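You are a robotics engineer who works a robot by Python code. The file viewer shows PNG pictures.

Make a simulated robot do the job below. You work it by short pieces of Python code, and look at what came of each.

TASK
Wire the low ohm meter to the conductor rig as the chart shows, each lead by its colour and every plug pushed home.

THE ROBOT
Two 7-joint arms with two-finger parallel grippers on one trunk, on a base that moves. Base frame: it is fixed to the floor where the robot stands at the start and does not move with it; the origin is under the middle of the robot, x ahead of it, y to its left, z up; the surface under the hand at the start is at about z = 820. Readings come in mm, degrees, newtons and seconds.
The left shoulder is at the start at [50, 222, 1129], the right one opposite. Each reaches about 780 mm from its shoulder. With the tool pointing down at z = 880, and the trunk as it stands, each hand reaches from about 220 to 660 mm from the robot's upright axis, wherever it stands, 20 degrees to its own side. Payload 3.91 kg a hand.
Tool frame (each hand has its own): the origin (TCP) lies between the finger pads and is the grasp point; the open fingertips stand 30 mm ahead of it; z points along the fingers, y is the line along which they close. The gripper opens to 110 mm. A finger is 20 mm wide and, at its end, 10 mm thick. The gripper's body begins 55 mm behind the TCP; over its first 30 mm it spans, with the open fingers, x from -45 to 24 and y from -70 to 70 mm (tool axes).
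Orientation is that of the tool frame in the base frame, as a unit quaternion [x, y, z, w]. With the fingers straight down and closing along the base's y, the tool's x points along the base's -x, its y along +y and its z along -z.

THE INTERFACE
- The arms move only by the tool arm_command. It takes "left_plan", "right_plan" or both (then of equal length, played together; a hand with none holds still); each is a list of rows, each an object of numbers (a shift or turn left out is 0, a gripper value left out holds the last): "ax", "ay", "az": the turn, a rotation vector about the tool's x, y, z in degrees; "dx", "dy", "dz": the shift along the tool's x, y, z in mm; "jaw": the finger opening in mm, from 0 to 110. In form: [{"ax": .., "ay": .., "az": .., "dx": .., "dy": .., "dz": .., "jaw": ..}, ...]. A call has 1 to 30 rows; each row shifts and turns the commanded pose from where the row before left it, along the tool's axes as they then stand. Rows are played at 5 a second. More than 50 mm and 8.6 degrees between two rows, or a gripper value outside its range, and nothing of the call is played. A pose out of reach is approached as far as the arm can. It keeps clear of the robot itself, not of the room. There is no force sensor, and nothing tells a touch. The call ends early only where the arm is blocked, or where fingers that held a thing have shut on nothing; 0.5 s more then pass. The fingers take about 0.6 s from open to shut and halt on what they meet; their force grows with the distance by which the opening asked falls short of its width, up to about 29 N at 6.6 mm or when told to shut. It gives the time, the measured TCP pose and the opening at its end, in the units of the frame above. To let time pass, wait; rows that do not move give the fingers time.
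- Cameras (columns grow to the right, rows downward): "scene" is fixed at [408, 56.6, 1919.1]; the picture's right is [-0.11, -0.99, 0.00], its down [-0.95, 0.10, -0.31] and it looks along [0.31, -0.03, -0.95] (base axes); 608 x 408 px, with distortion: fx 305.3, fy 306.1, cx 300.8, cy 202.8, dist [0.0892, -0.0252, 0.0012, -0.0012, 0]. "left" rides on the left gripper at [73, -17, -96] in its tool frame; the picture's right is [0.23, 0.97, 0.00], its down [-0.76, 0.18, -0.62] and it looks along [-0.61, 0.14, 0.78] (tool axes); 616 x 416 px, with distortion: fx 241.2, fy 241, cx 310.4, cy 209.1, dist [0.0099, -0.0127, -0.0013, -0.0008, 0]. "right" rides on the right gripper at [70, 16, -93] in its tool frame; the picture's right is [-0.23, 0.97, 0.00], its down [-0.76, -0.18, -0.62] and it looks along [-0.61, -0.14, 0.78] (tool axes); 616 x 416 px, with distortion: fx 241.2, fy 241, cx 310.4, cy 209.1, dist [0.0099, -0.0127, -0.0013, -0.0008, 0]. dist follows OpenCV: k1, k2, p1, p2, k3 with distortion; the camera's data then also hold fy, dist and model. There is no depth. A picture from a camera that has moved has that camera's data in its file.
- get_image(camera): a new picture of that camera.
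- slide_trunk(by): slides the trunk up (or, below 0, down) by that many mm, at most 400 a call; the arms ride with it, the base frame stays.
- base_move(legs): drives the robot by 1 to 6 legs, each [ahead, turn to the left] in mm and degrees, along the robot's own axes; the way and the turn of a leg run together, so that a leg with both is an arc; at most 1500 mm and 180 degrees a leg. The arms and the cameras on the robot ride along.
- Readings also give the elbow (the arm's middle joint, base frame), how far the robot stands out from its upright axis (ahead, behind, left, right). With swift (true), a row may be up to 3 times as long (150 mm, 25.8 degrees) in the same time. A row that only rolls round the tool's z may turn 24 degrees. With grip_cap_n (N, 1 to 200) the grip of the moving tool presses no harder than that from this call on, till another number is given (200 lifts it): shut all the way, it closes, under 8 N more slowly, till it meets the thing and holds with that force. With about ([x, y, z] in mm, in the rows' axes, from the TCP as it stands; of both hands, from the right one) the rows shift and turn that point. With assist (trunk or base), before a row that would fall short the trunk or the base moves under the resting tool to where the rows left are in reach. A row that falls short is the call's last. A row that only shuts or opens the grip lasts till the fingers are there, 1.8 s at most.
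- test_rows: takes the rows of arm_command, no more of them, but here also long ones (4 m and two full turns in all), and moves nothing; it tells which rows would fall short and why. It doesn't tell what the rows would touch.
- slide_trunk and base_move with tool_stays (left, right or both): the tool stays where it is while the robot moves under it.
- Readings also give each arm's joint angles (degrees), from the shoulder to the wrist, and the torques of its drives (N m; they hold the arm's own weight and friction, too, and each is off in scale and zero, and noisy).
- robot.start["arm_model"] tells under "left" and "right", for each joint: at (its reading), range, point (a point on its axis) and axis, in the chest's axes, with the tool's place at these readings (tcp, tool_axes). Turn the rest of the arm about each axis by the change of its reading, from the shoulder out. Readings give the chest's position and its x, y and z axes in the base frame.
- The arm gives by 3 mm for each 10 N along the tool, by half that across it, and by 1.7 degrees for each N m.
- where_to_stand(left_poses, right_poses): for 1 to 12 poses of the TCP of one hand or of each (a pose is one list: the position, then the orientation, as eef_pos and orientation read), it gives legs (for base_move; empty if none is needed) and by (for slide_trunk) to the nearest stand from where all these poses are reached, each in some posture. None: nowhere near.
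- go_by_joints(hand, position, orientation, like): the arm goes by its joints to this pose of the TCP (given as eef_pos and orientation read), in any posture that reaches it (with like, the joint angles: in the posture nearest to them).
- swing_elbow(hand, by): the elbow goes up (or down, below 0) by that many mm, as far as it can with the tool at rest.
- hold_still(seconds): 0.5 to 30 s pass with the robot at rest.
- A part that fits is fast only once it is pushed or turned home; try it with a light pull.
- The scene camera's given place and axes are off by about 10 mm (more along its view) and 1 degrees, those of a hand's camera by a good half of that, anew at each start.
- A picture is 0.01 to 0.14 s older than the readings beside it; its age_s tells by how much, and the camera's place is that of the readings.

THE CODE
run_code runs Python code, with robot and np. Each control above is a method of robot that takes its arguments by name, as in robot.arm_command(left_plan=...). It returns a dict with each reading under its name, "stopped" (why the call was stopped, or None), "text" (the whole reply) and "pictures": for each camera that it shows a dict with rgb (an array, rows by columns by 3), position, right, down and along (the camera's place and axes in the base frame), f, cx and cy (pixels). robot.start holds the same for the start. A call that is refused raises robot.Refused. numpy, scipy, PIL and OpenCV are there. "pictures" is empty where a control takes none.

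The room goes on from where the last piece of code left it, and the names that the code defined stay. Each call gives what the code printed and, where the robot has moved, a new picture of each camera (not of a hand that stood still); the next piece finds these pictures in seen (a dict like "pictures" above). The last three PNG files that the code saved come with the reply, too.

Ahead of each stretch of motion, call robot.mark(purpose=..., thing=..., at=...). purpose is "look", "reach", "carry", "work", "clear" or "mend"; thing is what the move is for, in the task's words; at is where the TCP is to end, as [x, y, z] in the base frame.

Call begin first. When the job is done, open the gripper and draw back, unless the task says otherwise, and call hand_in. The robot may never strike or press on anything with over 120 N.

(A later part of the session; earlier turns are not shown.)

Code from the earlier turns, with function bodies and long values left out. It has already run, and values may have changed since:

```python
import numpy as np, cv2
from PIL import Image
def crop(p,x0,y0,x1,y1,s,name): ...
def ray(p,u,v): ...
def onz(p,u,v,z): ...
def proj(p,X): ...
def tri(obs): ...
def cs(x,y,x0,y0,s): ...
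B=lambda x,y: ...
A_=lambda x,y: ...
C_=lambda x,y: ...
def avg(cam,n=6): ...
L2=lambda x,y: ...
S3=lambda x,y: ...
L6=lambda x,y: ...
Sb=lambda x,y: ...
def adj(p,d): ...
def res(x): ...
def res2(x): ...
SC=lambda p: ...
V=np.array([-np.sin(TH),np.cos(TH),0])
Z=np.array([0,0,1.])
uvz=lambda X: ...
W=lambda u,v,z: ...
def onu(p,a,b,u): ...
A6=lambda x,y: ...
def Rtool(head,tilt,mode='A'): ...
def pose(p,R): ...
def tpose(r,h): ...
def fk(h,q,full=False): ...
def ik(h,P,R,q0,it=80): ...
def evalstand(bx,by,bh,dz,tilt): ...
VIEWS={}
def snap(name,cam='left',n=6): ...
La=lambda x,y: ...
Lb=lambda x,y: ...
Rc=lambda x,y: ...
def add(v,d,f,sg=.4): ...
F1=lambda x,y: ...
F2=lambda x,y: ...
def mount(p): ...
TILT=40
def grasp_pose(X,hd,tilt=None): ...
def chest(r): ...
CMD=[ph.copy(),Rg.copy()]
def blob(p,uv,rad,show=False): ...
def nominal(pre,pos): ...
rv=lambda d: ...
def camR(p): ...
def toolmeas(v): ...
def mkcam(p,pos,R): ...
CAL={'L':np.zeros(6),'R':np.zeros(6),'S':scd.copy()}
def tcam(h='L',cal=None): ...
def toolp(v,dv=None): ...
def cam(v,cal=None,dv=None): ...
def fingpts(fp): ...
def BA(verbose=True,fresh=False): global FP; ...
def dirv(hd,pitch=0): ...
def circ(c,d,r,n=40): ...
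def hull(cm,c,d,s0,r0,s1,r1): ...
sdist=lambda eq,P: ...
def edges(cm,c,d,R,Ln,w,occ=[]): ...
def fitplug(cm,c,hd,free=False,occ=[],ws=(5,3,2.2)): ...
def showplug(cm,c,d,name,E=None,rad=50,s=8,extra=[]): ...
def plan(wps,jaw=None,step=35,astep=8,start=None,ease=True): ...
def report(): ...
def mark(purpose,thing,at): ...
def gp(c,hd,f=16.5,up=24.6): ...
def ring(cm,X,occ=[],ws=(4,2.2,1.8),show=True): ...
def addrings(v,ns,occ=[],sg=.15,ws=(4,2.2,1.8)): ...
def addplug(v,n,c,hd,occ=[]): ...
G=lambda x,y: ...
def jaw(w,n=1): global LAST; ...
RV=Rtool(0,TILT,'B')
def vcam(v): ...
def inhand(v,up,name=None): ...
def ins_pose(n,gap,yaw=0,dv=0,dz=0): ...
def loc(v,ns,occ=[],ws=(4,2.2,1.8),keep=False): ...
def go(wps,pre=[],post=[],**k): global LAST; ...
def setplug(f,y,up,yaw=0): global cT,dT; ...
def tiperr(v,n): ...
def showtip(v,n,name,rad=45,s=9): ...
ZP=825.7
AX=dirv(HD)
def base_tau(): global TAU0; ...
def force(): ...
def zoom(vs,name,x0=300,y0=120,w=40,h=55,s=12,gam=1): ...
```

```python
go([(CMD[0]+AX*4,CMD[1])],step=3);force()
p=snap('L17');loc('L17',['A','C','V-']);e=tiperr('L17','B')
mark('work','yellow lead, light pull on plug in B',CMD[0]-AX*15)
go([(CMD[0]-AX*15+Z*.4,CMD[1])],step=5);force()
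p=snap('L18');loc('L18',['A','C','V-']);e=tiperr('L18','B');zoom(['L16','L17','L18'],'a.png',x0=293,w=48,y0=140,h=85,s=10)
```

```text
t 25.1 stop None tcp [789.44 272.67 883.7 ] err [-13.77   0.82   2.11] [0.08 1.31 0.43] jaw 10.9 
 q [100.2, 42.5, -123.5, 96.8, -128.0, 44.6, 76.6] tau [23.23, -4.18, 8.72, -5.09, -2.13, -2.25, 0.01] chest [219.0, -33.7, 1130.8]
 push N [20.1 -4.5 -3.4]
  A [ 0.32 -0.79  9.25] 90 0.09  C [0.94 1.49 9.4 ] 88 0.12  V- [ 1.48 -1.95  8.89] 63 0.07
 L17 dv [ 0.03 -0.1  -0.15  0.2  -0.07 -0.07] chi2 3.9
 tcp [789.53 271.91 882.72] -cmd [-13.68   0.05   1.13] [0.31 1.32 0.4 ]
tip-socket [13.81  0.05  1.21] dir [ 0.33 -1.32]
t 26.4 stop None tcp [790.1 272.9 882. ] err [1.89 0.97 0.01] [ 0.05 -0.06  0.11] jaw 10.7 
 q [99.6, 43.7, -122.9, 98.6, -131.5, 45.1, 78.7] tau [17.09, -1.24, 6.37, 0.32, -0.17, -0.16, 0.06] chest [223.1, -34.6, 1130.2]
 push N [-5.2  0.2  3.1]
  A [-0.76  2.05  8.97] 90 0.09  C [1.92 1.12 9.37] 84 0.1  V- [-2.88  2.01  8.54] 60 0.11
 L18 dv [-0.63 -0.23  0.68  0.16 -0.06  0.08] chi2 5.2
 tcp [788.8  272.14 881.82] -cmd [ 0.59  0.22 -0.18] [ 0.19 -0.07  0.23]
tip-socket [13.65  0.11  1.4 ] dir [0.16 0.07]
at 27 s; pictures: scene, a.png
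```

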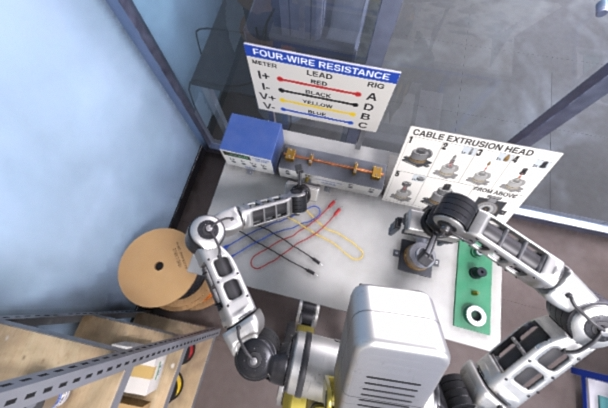

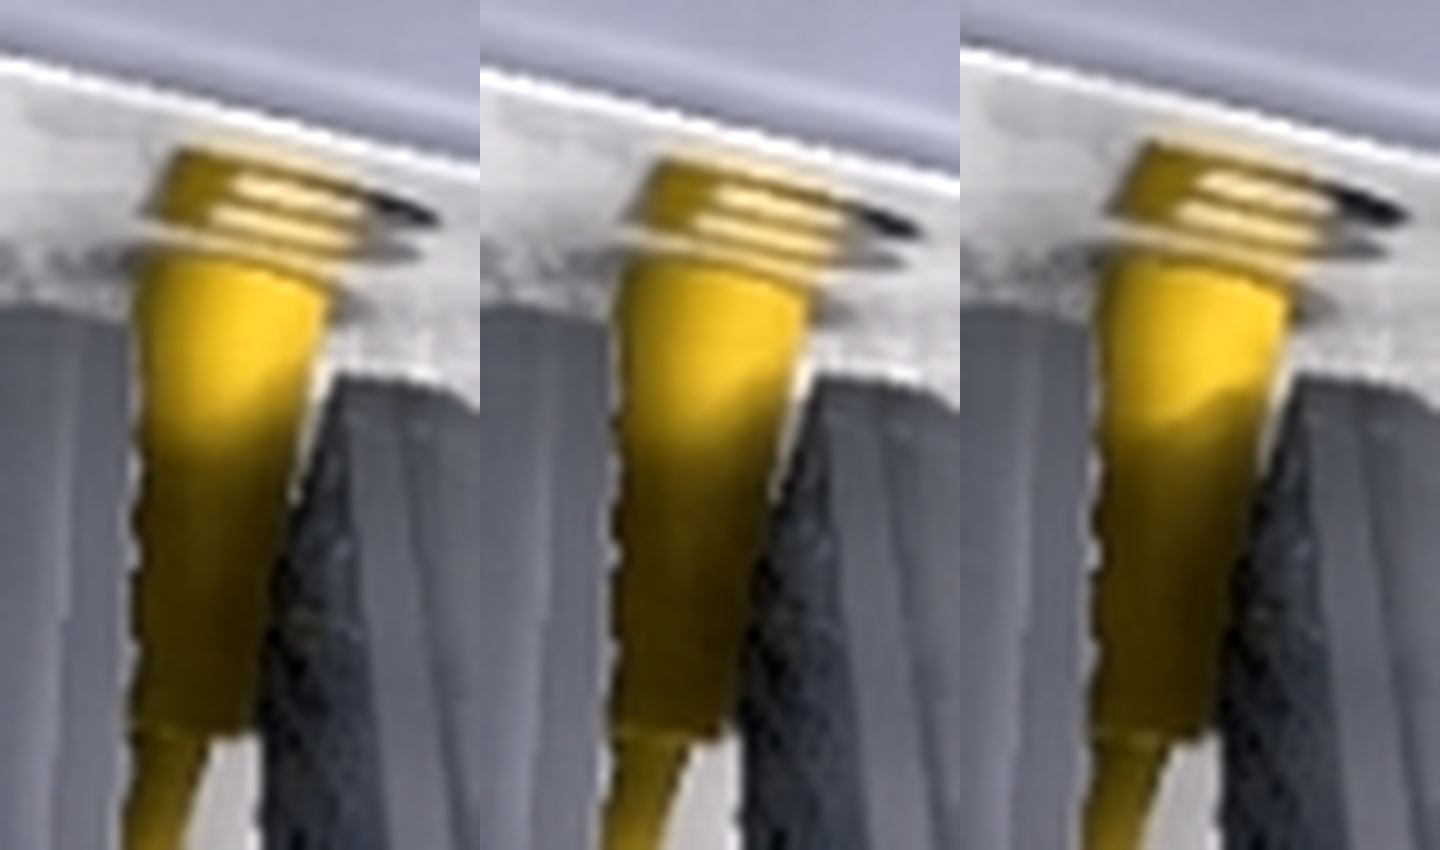

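```python
cm=cam('L12');a=onz(cm,93.5,257,ZP);b=onz(cm,109,267,ZP);d=(a-b)/np.linalg.norm(a-b);h2=np.degrees(np.arctan2(d[1],d[0]));c2=a-d*28;print(uvz(c2),h2,uvz(onz(cam('L16'),87,296,ZP)),uvz(a))
c2b,h2b,_=fitplug(cam('L11'),onz(cam('L11'),197,191,ZP),50)
h2=(h2+h2b)/2
def release(thing,w=26):
    out=(CMD[0]+Z*22-AX*10,CMD[1]);mark('clear',thing,out[0]);go([out],pre=[{'jaw':w}],step=20)
release('yellow lead, plug in B')
pg,Rg=gp(c2,h2,17,22.9);mark('reach','yellow lead, second plug',pg)
go([((CMD[0]+pg)/2*[1,1,0]+Z*912,Rtool(15,TILT,'B')),(pg+Z*30,Rg)],step=30)
p=snap('L19');loc('L19',['A','V-','V+'])
c2,h2,E=fitplug(cam('L19'),c2,h2,False,ws=(7,4,2.5,2));showplug(cam('L19'),c2,dirv(h2),'a.png',E)
crop(avg('right',3),360,20,616,220,4,'b.png')
```

```text
[699.45 376.9  825.7 ] 45.55664839319296 [710.52 403.2  825.7 ] [711.48 402.19 825.7 ]
fit uv [701.03 381.24 825.7 ] hd 41.81 R,L [ 6.01 27.99] n 139 med 0.1
t 28.0 stop None tcp [776.45 272.01 904.6 ] err [-1.77  0.03  0.61] [-0.02 -0.07  0.32] jaw 25.8 
 q [103.7, 45.5, -123.8, 103.0, -129.7, 47.2, 78.6] tau [16.79, -2.21, 6.27, -0.89, -0.42, -0.06, 0.07] chest [222.5, -34.7, 1129.9]
t 30.3 stop None tcp [689.63 362.57 878.9 ] err [-2.02  0.78  0.3 ] [-0.   -0.29  0.12] jaw 25.8 
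 q [98.1, 45.2, -121.2, 106.6, -125.0, 88.3, 130.4] tau [16.87, -0.7, 5.51, -0.38, -0.47, 0.52, 0.04] chest [221.6, -34.4, 1131.3]
  A [-0.09  0.08  9.13] 90 0.09  V- [-0.09  0.19  9.07] 90 0.07  V+ [-0.18  0.23  9.08] 34 0.05
 L19 dv [-0.02  0.01 -0.07 -0.02  0.01  0.04] chi2 0.3
 tcp [689.71 362.11 878.6 ] -cmd [-1.94  0.31  0.  ] [-0.03 -0.24  0.24]
fit uv [698.45 379.48 825.7 ] hd 44.34 R,L [ 6.03 28.  ] n 127 med 0.11
a.png origin 257 133 scale 8
at 30 s; pictures: scene, left, a.png, b.png
```

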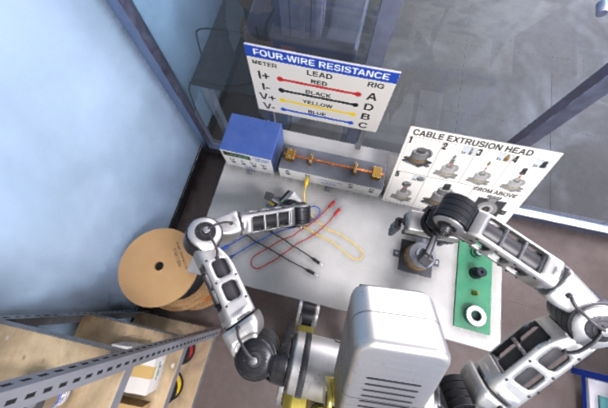

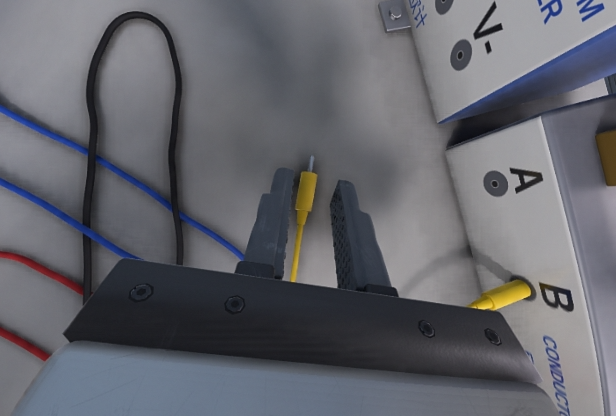

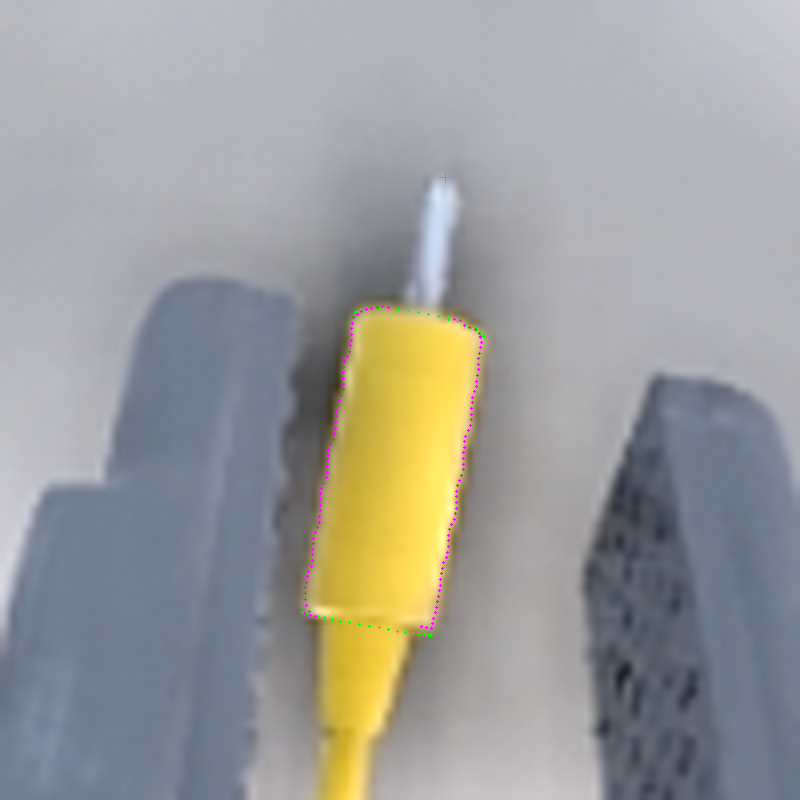

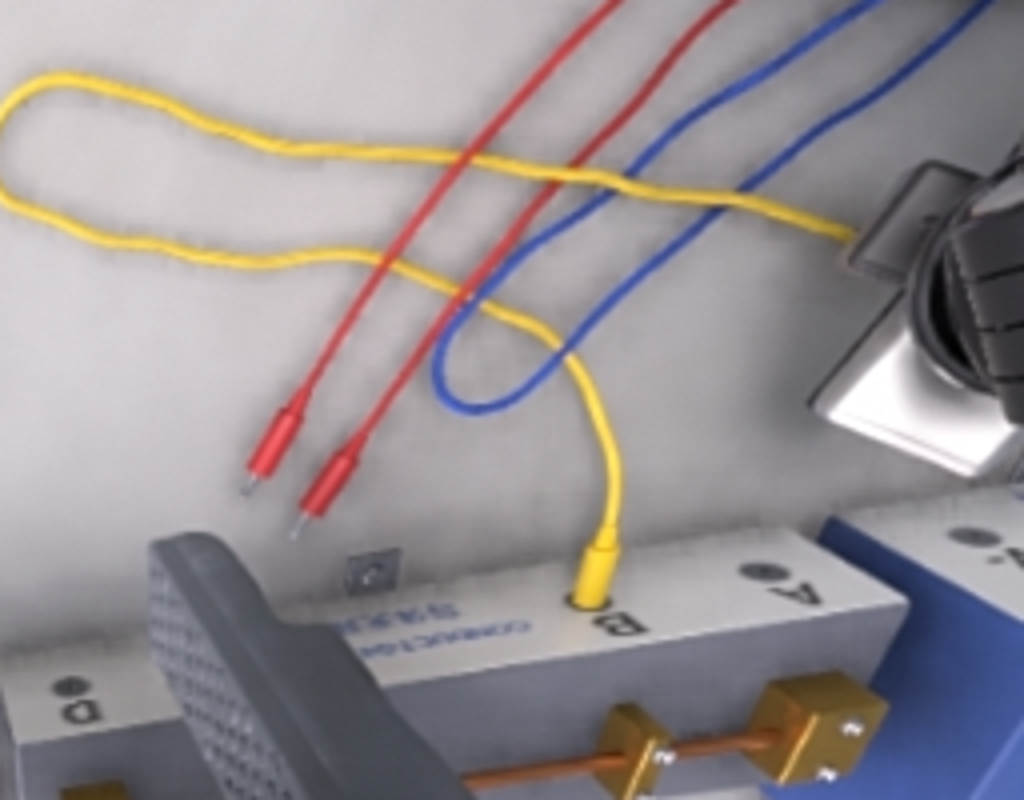

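```python
NV=[19]
def look(ns=[],**k):
    NV[0]+=1;v='L%d'%NV[0];snap(v);loc(v,ns,**k);return v
def comp(v,tgt):
    tp,tR=toolp(v);return tgt[0]-(tp-CMD[0]),CMD[1]@tR.T@tgt[1]
def descend(v,c,h,ns):
    pg,Rg=gp(c,h,17.3,22.7);t=comp(v,(pg,Rg));go([(t[0]+Z*12,t[1]),t],step=12)
    v=look(ns);c,h,E=fitplug(cam(v),c,h,True);tp,tR=toolp(v);rel=RV@tR.T@(c-tp);yw=np.degrees((RV@tR.T@dirv(h))[1]);print('rel',rel,'yaw',yw);return v,c,h,rel,yw
def grip(h,rel,yw):
    if abs(rel[1]-.1)>.5 or abs(yw)>1: go([(CMD[0]+np.cross(Z,dirv(h))*(rel[1]-.1-np.radians(yw)*17),rv([0,0,yw])@CMD[1])],post=[{'jaw':0}])
    else: jaw(0)
v,c2,h2,rel,yw=descend('L19',c2,h2,['A','V-'])
assert abs(rel[1])<2 and abs(rel[2]+22.8)<.7
grip(h2,rel,yw);vg=look(['A','V-']);UP=toolp(vg)[0][2]-ZP;cT,dT=inhand(vg,UP,'a.png')
```

```text
t 31.4 stop None tcp [692.59 363.81 849.  ] err [-0.04  0.1   0.6 ] [-0.16 -0.06  0.17] jaw 25.7 
 q [94.0, 43.7, -121.8, 103.3, -127.0, 85.9, 131.8] tau [15.59, -0.5, 5.21, -0.24, -0.42, 0.35, 0.06] chest [221.6, -34.5, 1131.4]
  A [-0.53  1.25  9.09] 90 0.08  V- [-1.07  1.3   9.03] 87 0.07
 L20 dv [-0.6   0.8  -0.54  0.01  0.03  0.05] chi2 2.9
 tcp [691.31 363.81 848.51] -cmd [-1.32  0.11  0.11] [-0.1   0.01  0.27]
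fit uv [698.59 379.5  825.7 ] hd 44.59 R,L [ 6.04 27.59] n 152 med 0.1
rel [ 17.36   0.45 -22.76] yaw 0.22245876822600968
t 32.0 stop None tcp [692.72 363.74 849.4 ] err [0.09 0.04 1.  ] [ 0.01 -0.2   0.04] jaw 10.4 
 q [93.9, 43.7, -121.8, 103.4, -127.2, 85.9, 132.0] tau [14.88, -0.38, 4.54, -0.36, -0.01, 0.56, 0.0] chest [221.5, -34.6, 1131.4]
  A [-0.75  0.38  9.11] 90 0.08  V- [-1.32  0.66  9.03] 83 0.06
 L21 dv [-0.51  0.82  0.12 -0.07  0.01  0.12] chi2 3.5
 tcp [691.77 363.42 848.55] -cmd [-0.86 -0.28  0.15] [-0.09 -0.18  0.14]
fit uv [ 16.56   5.76 -22.85] hd -1.61 R,L [ 6.   27.99] n 89 med 0.15
a.png origin 268 135 scale 9
inhand [ 17.54   0.06 -22.85] -1.61
at 32 s; pictures: scene, left, a.png
```

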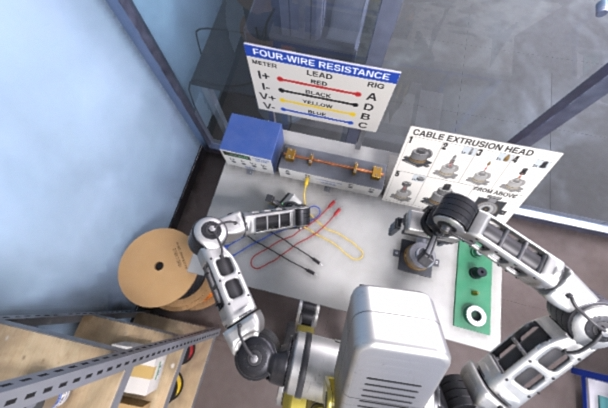

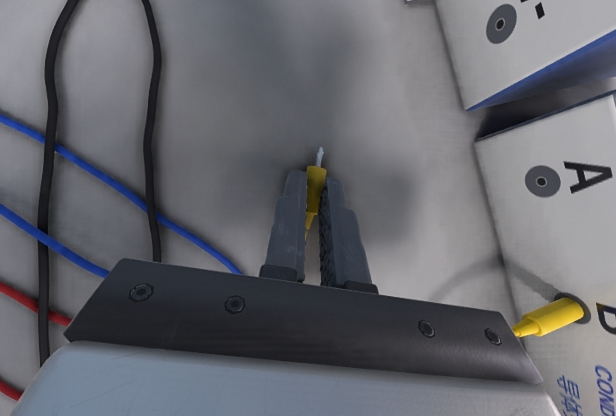

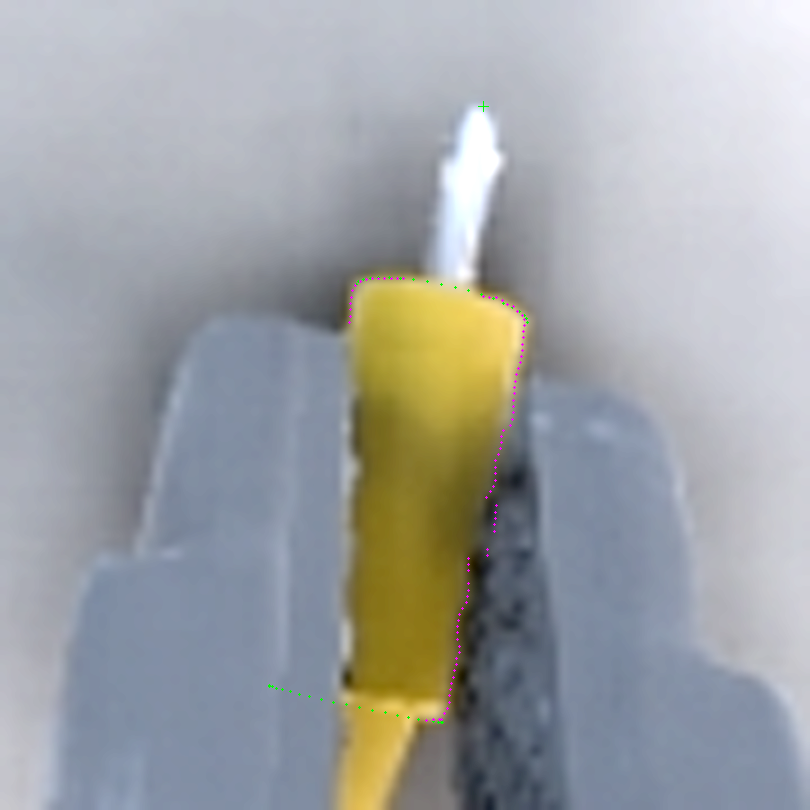

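```python
DZ=1.3
mark('carry','yellow lead, second plug to meter socket V+',ins_pose('V+',0,dz=DZ)[0])
go([(CMD[0]+Z*10,CMD[1])],step=4)
v=look(['A','V-']);cT,dT=inhand(v,UP,'a.png');zoom(['L10',vg,v],'b.png',y0=135,h=90,s=10)
```

```text
t 33.1 stop None tcp [691.61 363.89 858.7 ] err [-1.02  0.19  0.3 ] [-0.15  0.09  0.22] jaw 10.3 
 q [95.0, 44.2, -121.2, 104.2, -126.3, 86.9, 131.1] tau [17.38, -0.39, 5.54, -0.35, -0.39, 0.62, 0.03] chest [221.6, -34.5, 1131.3]
  A [0.27 0.59 9.13] 90 0.06  V- [0.06 0.53 9.07] 90 0.06
 L22 dv [-0.38 -0.04 -0.24  0.02  0.01 -0.02] chi2 0.5
 tcp [691.45 363.19 858.25] -cmd [-1.18 -0.52 -0.15] [-0.12  0.08  0.21]
fit uv [ 16.56   5.75 -22.85] hd -1.75 R,L [ 6.02 27.99] n 91 med 0.19
a.png origin 268 135 scale 9
inhand [ 17.53   0.04 -22.85] -1.75
at 33 s; pictures: scene, left, a.png, b.png
```

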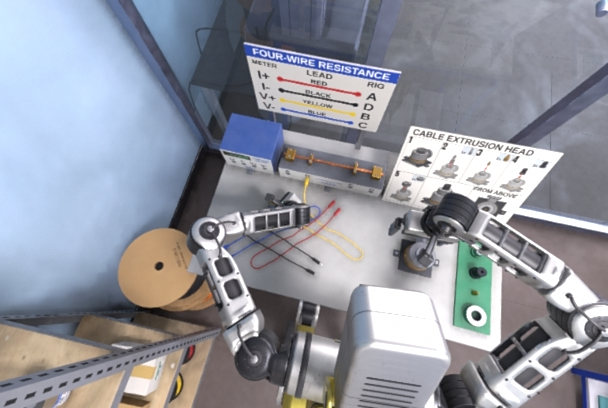

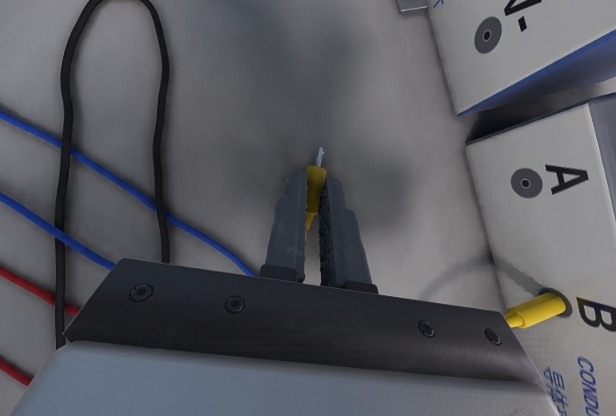

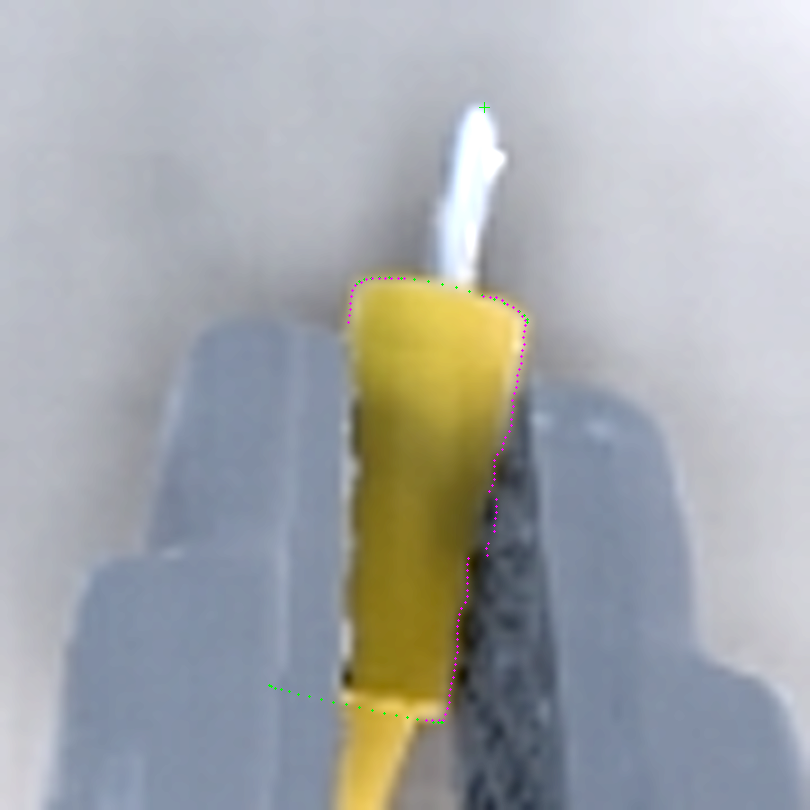

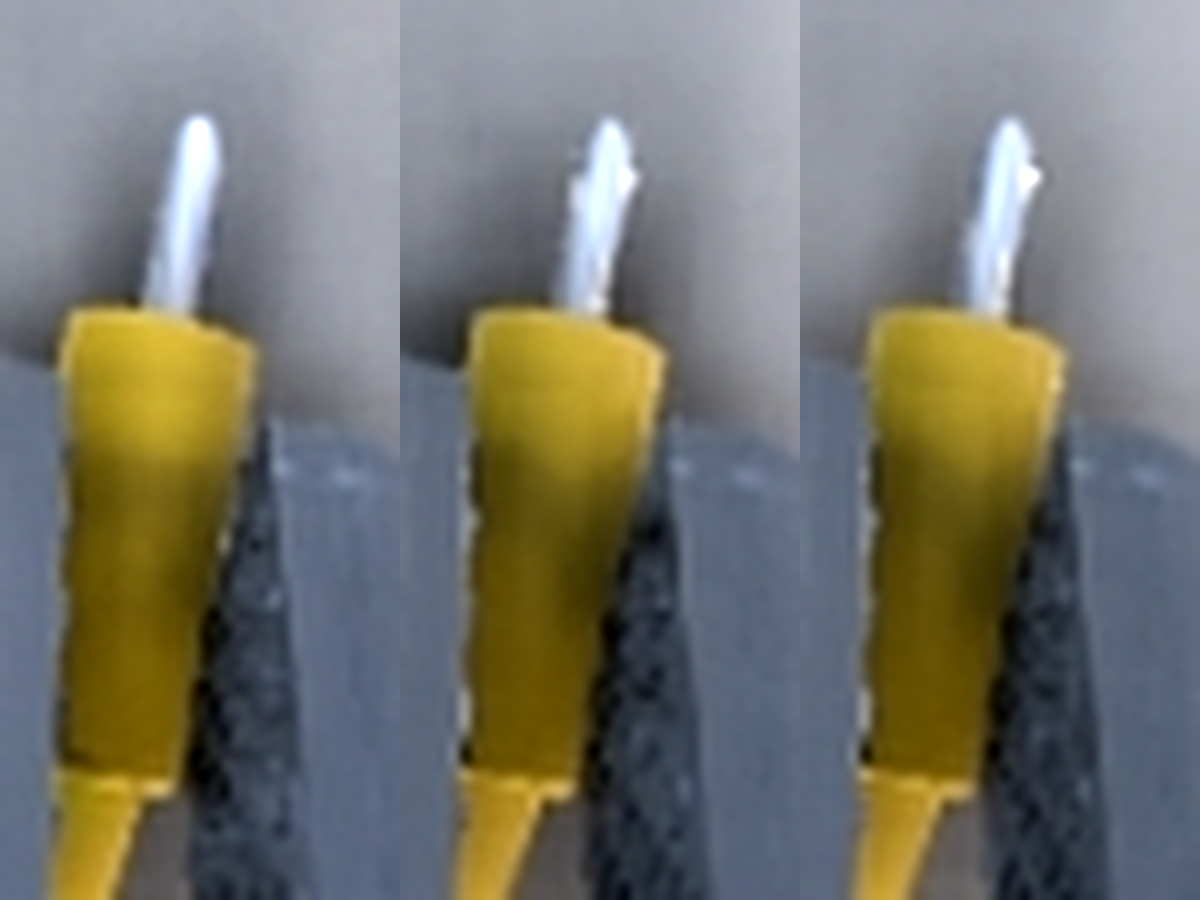

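```python
def settip(px,up):
    q=onz(vcam('L12'),*px,-up);yw=np.degrees((q[1]-.25)/33);print('tip',q,'yaw',yw);setplug(q[0]-28,q[1]-28*np.radians(yw),up,yw);return yw
yw=settip((320.9,146.2),UP)
t=comp(v,ins_pose('V+',7,-yw,dz=DZ))
go([(W(700,385,878),Rtool(36,TILT,'B')),(W(722,435,884),Rtool(10,TILT,'B')),(W(748,470,883),Rtool(-13,TILT,'B')),t],step=13,astep=5)
v=look(['I+','I-','V+','V-','A']);e=tiperr(v,'V+');showtip(v,'V+','a.png',55,8);zoom(['L12','L22',v],'b.png',y0=120,h=100,s=10)
```

```text
tip [ 45.6   -0.52 -22.85] yaw -1.3435411056565012
t 36.5 stop None tcp [769.61 477.37 884.4 ] err [-0.58 -0.86  2.41] [-0.21 -0.18  0.34] jaw 10.2 
 q [101.2, 68.2, -124.1, 88.6, -108.5, 29.7, 34.8] tau [14.02, -2.63, 6.33, -0.71, -0.27, -0.74, 0.05] chest [222.8, -34.9, 1127.4]
  I+ [-1.63  0.64  9.  ] 90 0.05  I- [-1.51  0.81  9.01] 90 0.07  V+ [-1.52  0.79  9.03] 90 0.05  V- [-1.31  0.95  9.01] 90 0.06  A [-0.69  1.36  9.02] 90 0.12
 L23 dv [ 0.35  1.49 -0.42  0.05 -0.   -0.04] chi2 6.7
 tcp [768.47 478.57 882.29] -cmd [-1.73  0.34  0.3 ] [-0.16 -0.19  0.22]
tip-socket [-7.44  0.85  1.96] dir [-0.26  0.27]
a.png origin 258 125 scale 8
at 37 s; pictures: scene, left, a.png, b.png
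```

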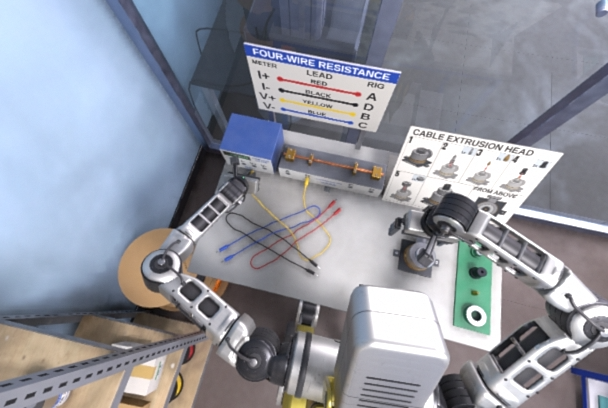

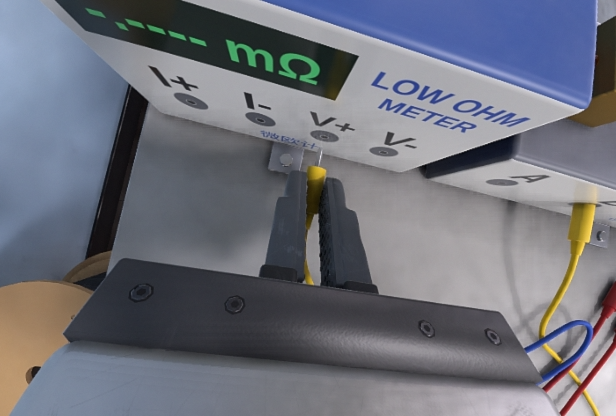

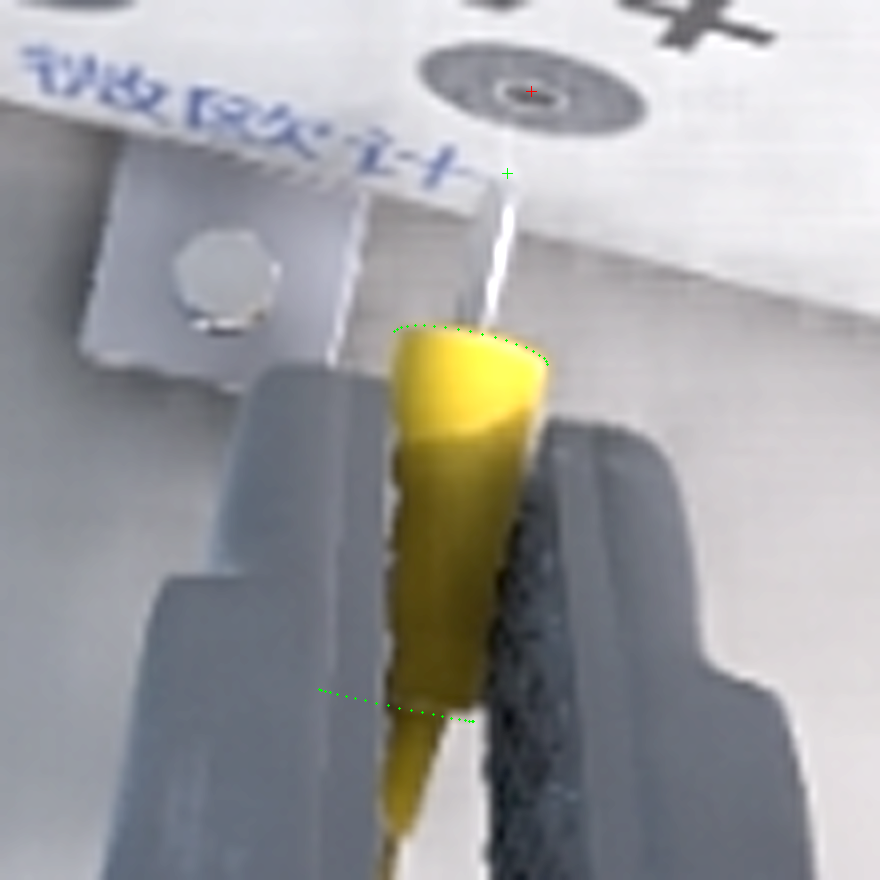

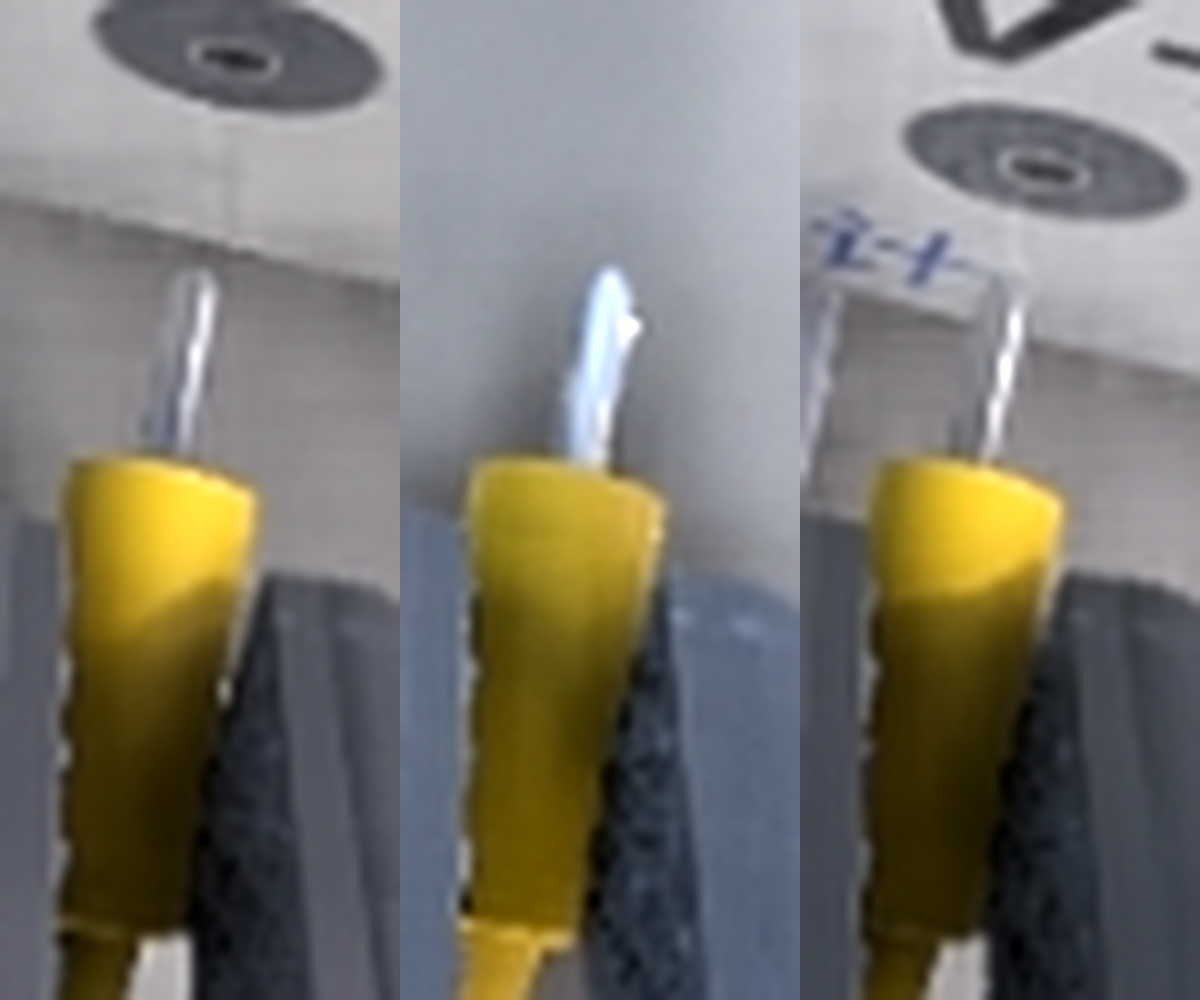

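```python
def feed(n,e,ns,thing,depth=7):
    base_tau();p1=CMD[0]-V*e[1]-Z*(e[2]-DZ);mark('work',thing,p1+AX*(-e[0]+13.7))
    go([(p1+AX*(-e[0]-3),CMD[1]),(p1+AX*(-e[0]+depth),CMD[1])],step=3);F=force()
    v=look(ns);e=tiperr(v,n);showtip(v,n,'a.png',50,8);return v,e,F
NS=['I+','I-','V-','A']
v,e,F=feed('V+',e,NS,'yellow lead, push plug home in V+')
```

```text
t 38.4 stop None tcp [777.89 478.21 881.8 ] err [-6.75  0.9   0.48] [-0.15  0.31  0.26] jaw 10.2 
 q [100.3, 66.0, -123.6, 85.8, -105.8, 29.6, 32.9] tau [16.43, -5.62, 7.86, -2.21, -0.53, -2.09, 0.02] chest [219.9, -34.6, 1127.9]
 push N [12.3 -0.1 -3.3]
  I+ [-1.01  0.79  8.97] 90 0.07  I- [-0.77  0.79  9.02] 90 0.06  V- [-0.45  0.69  9.03] 90 0.09  A [0.02 0.82 9.11] 90 0.09
 L24 dv [ 0.01  0.7  -0.06  0.03 -0.01  0.01] chi2 1.2
 tcp [776.87 477.92 881.51] -cmd [-7.76  0.61  0.19] [-0.13  0.35  0.26]
tip-socket [0.75 0.25 0.76] dir [-0.22 -0.27]
a.png origin 263 130 scale 8
at 38 s; pictures: scene, left, a.png
```

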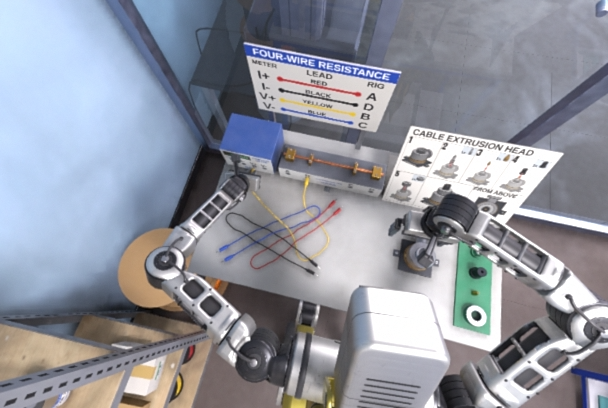

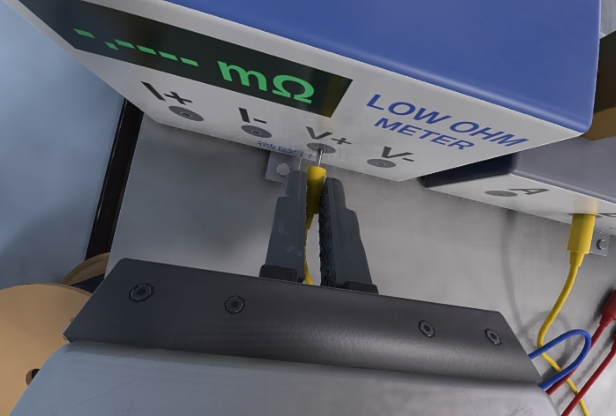

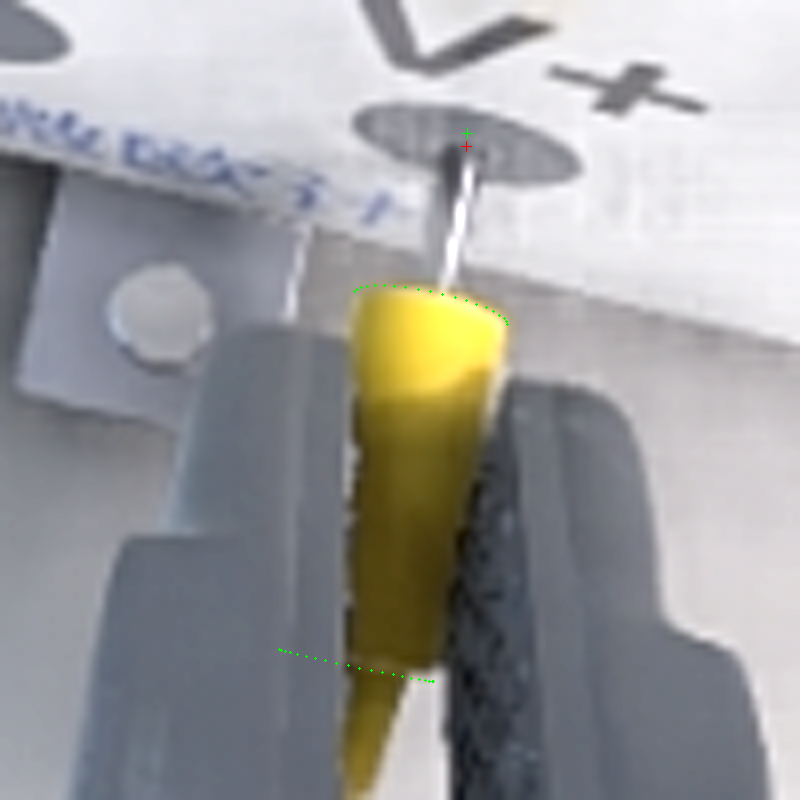

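```python
go([(CMD[0]+Z*1.6-V*.2,CMD[1])],step=.8);force()
v=look(NS);e=tiperr(v,'V+');showtip(v,'V+','a.png',50,8)
```

```text
t 39.3 stop None tcp [782.52 477.05 883.  ] err [-2.12 -0.05  0.08] [-0.07 -0.15  0.27] jaw 10.2 
 q [100.2, 65.6, -123.4, 85.3, -106.1, 29.4, 33.3] tau [15.91, -4.06, 6.58, -0.99, -0.2, -0.95, 0.05] chest [221.0, -34.8, 1128.5]
 push N [ 0.9 -0.5  0.8]
  I+ [-0.57 -0.31  9.03] 90 0.06  I- [-0.63 -0.39  9.08] 90 0.1  V- [-0.92 -0.57  9.04] 90 0.09  A [-0.81 -0.28  9.2 ] 90 0.09
 L25 dv [ 0.31  0.64  0.07 -0.03  0.01 -0.01] chi2 1.7
 tcp [781.99 477.79 882.5 ] -cmd [-2.65  0.68 -0.42] [-0.09 -0.17  0.29]
tip-socket [6.07 0.16 2.16] dir [-0.18  0.25]
a.png origin 263 130 scale 8
at 39 s; pictures: scene, left, a.png
```

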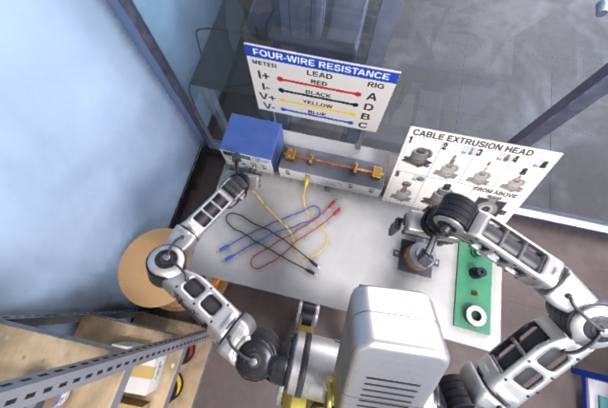

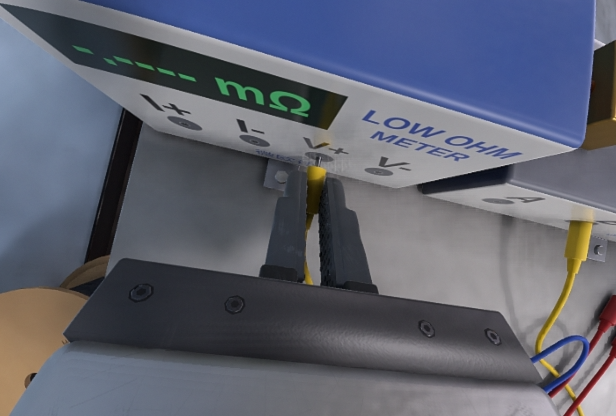

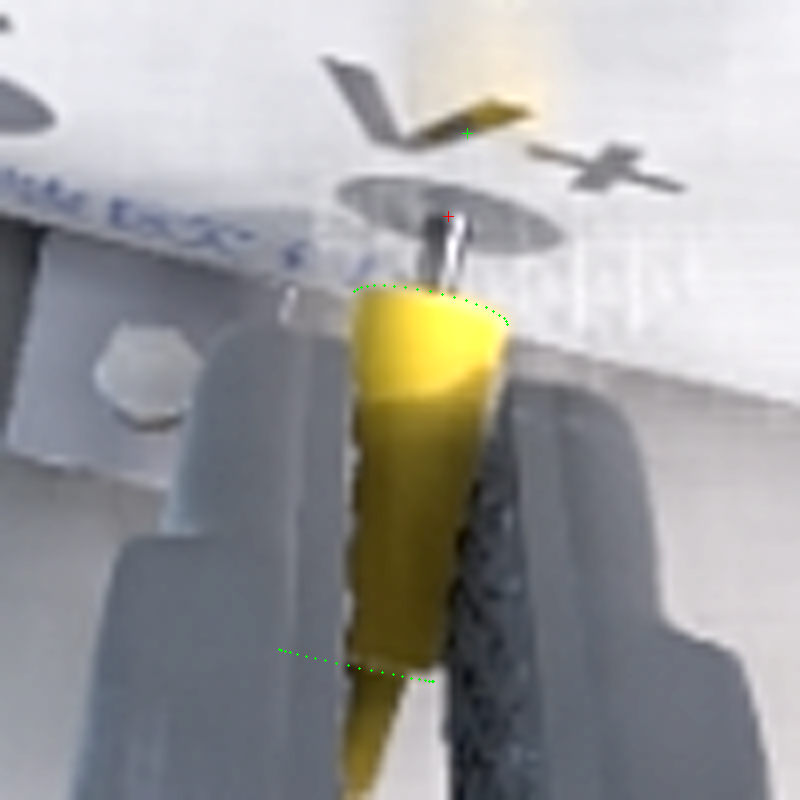

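```python
DZ=2.0
def home(n,e,ns,thing,pre=9,pull=2.5):
    go([(CMD[0]+AX*(13.7-e[0]+pre),CMD[1])],step=3.5);F=force()
    v1=look(ns);e1=tiperr(v1,n)
    if e1[0]<13.1 or F[0]<8: zoom([v1],'a.png',x0=293,w=48,y0=140,h=85,s=10);print('NOT HOME?');return v1,e1
    mark('work',thing,CMD[0]-AX*(pre+pull));go([(CMD[0]-AX*(pre+pull),CMD[1])],step=5);force()
    v2=look(ns);e2=tiperr(v2,n);zoom([v1,v2],'a.png',x0=293,w=48,y0=140,h=85,s=10);return v2,e2
v,e=home('V+',e,NS,'yellow lead, light pull on plug in V+')
def overview():
    global SV,RVW
    SV=adj(avg('scene',3),CAL['S']);crop(SV,190,150,400,310,6,'b.png');snap('R2','right',4);RVW=cam('R2');crop(RVW,360,0,616,220,4,'c.png')
overview()
```

```text
t 40.7 stop None tcp [789.3  476.11 882.9 ] err [-11.97  -0.92  -0.02] [-0.19  1.04  0.05] jaw 10.6 
 q [99.4, 63.2, -122.8, 81.8, -101.5, 30.2, 29.5] tau [20.61, -7.26, 9.63, -3.07, -0.79, -3.76, 0.06] chest [219.5, -34.5, 1127.7]
 push N [20.2 -0.3 -1.7]
  I+ [-0.26 -2.88  9.12] 90 0.09  I- [-0.77 -2.98  9.16] 90 0.07  V- [-2.21 -3.32  9.19] 90 0.11  A [-4.08 -3.53  9.59] 90 0.11
 L26 dv [ 0.82  0.86  0.65  0.03 -0.03  0.04] chi2 4.3
 tcp [790.07 477.48 883.25] -cmd [-11.2    0.45   0.33] [-0.12  0.99  0.21]
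tip-socket [13.68 -0.23  1.99] dir [-0.27 -0.91]
t 41.7 stop None tcp [789.01 476.01 882.4 ] err [-0.75 -1.07 -0.52] [0.08 0.09 0.08] jaw 10.6 
 q [99.5, 64.2, -122.6, 83.3, -104.1, 29.7, 31.5] tau [16.89, -2.05, 7.29, -0.44, -0.14, -1.14, 0.05] chest [221.5, -34.3, 1127.8]
 push N [-4.3 -0.9  5.9]
  I+ [-0.33 -2.83  9.05] 90 0.1  I- [-0.89 -3.23  9.12] 90 0.08  V- [-2.7  -4.06  9.2 ] 90 0.11  A [-5.8  -4.78  9.63] 90 0.14
 L27 dv [ 1.03  0.9   0.44  0.05 -0.03  0.11] chi2 5.7
 tcp [789.71 477.31 882.44] -cmd [-0.05  0.22 -0.48] [0.12 0.11 0.22]
tip-socket [13.68 -0.3   1.88] dir [-0.26 -0.03]
at 42 s; pictures: scene, left, a.png, b.png, c.png
```

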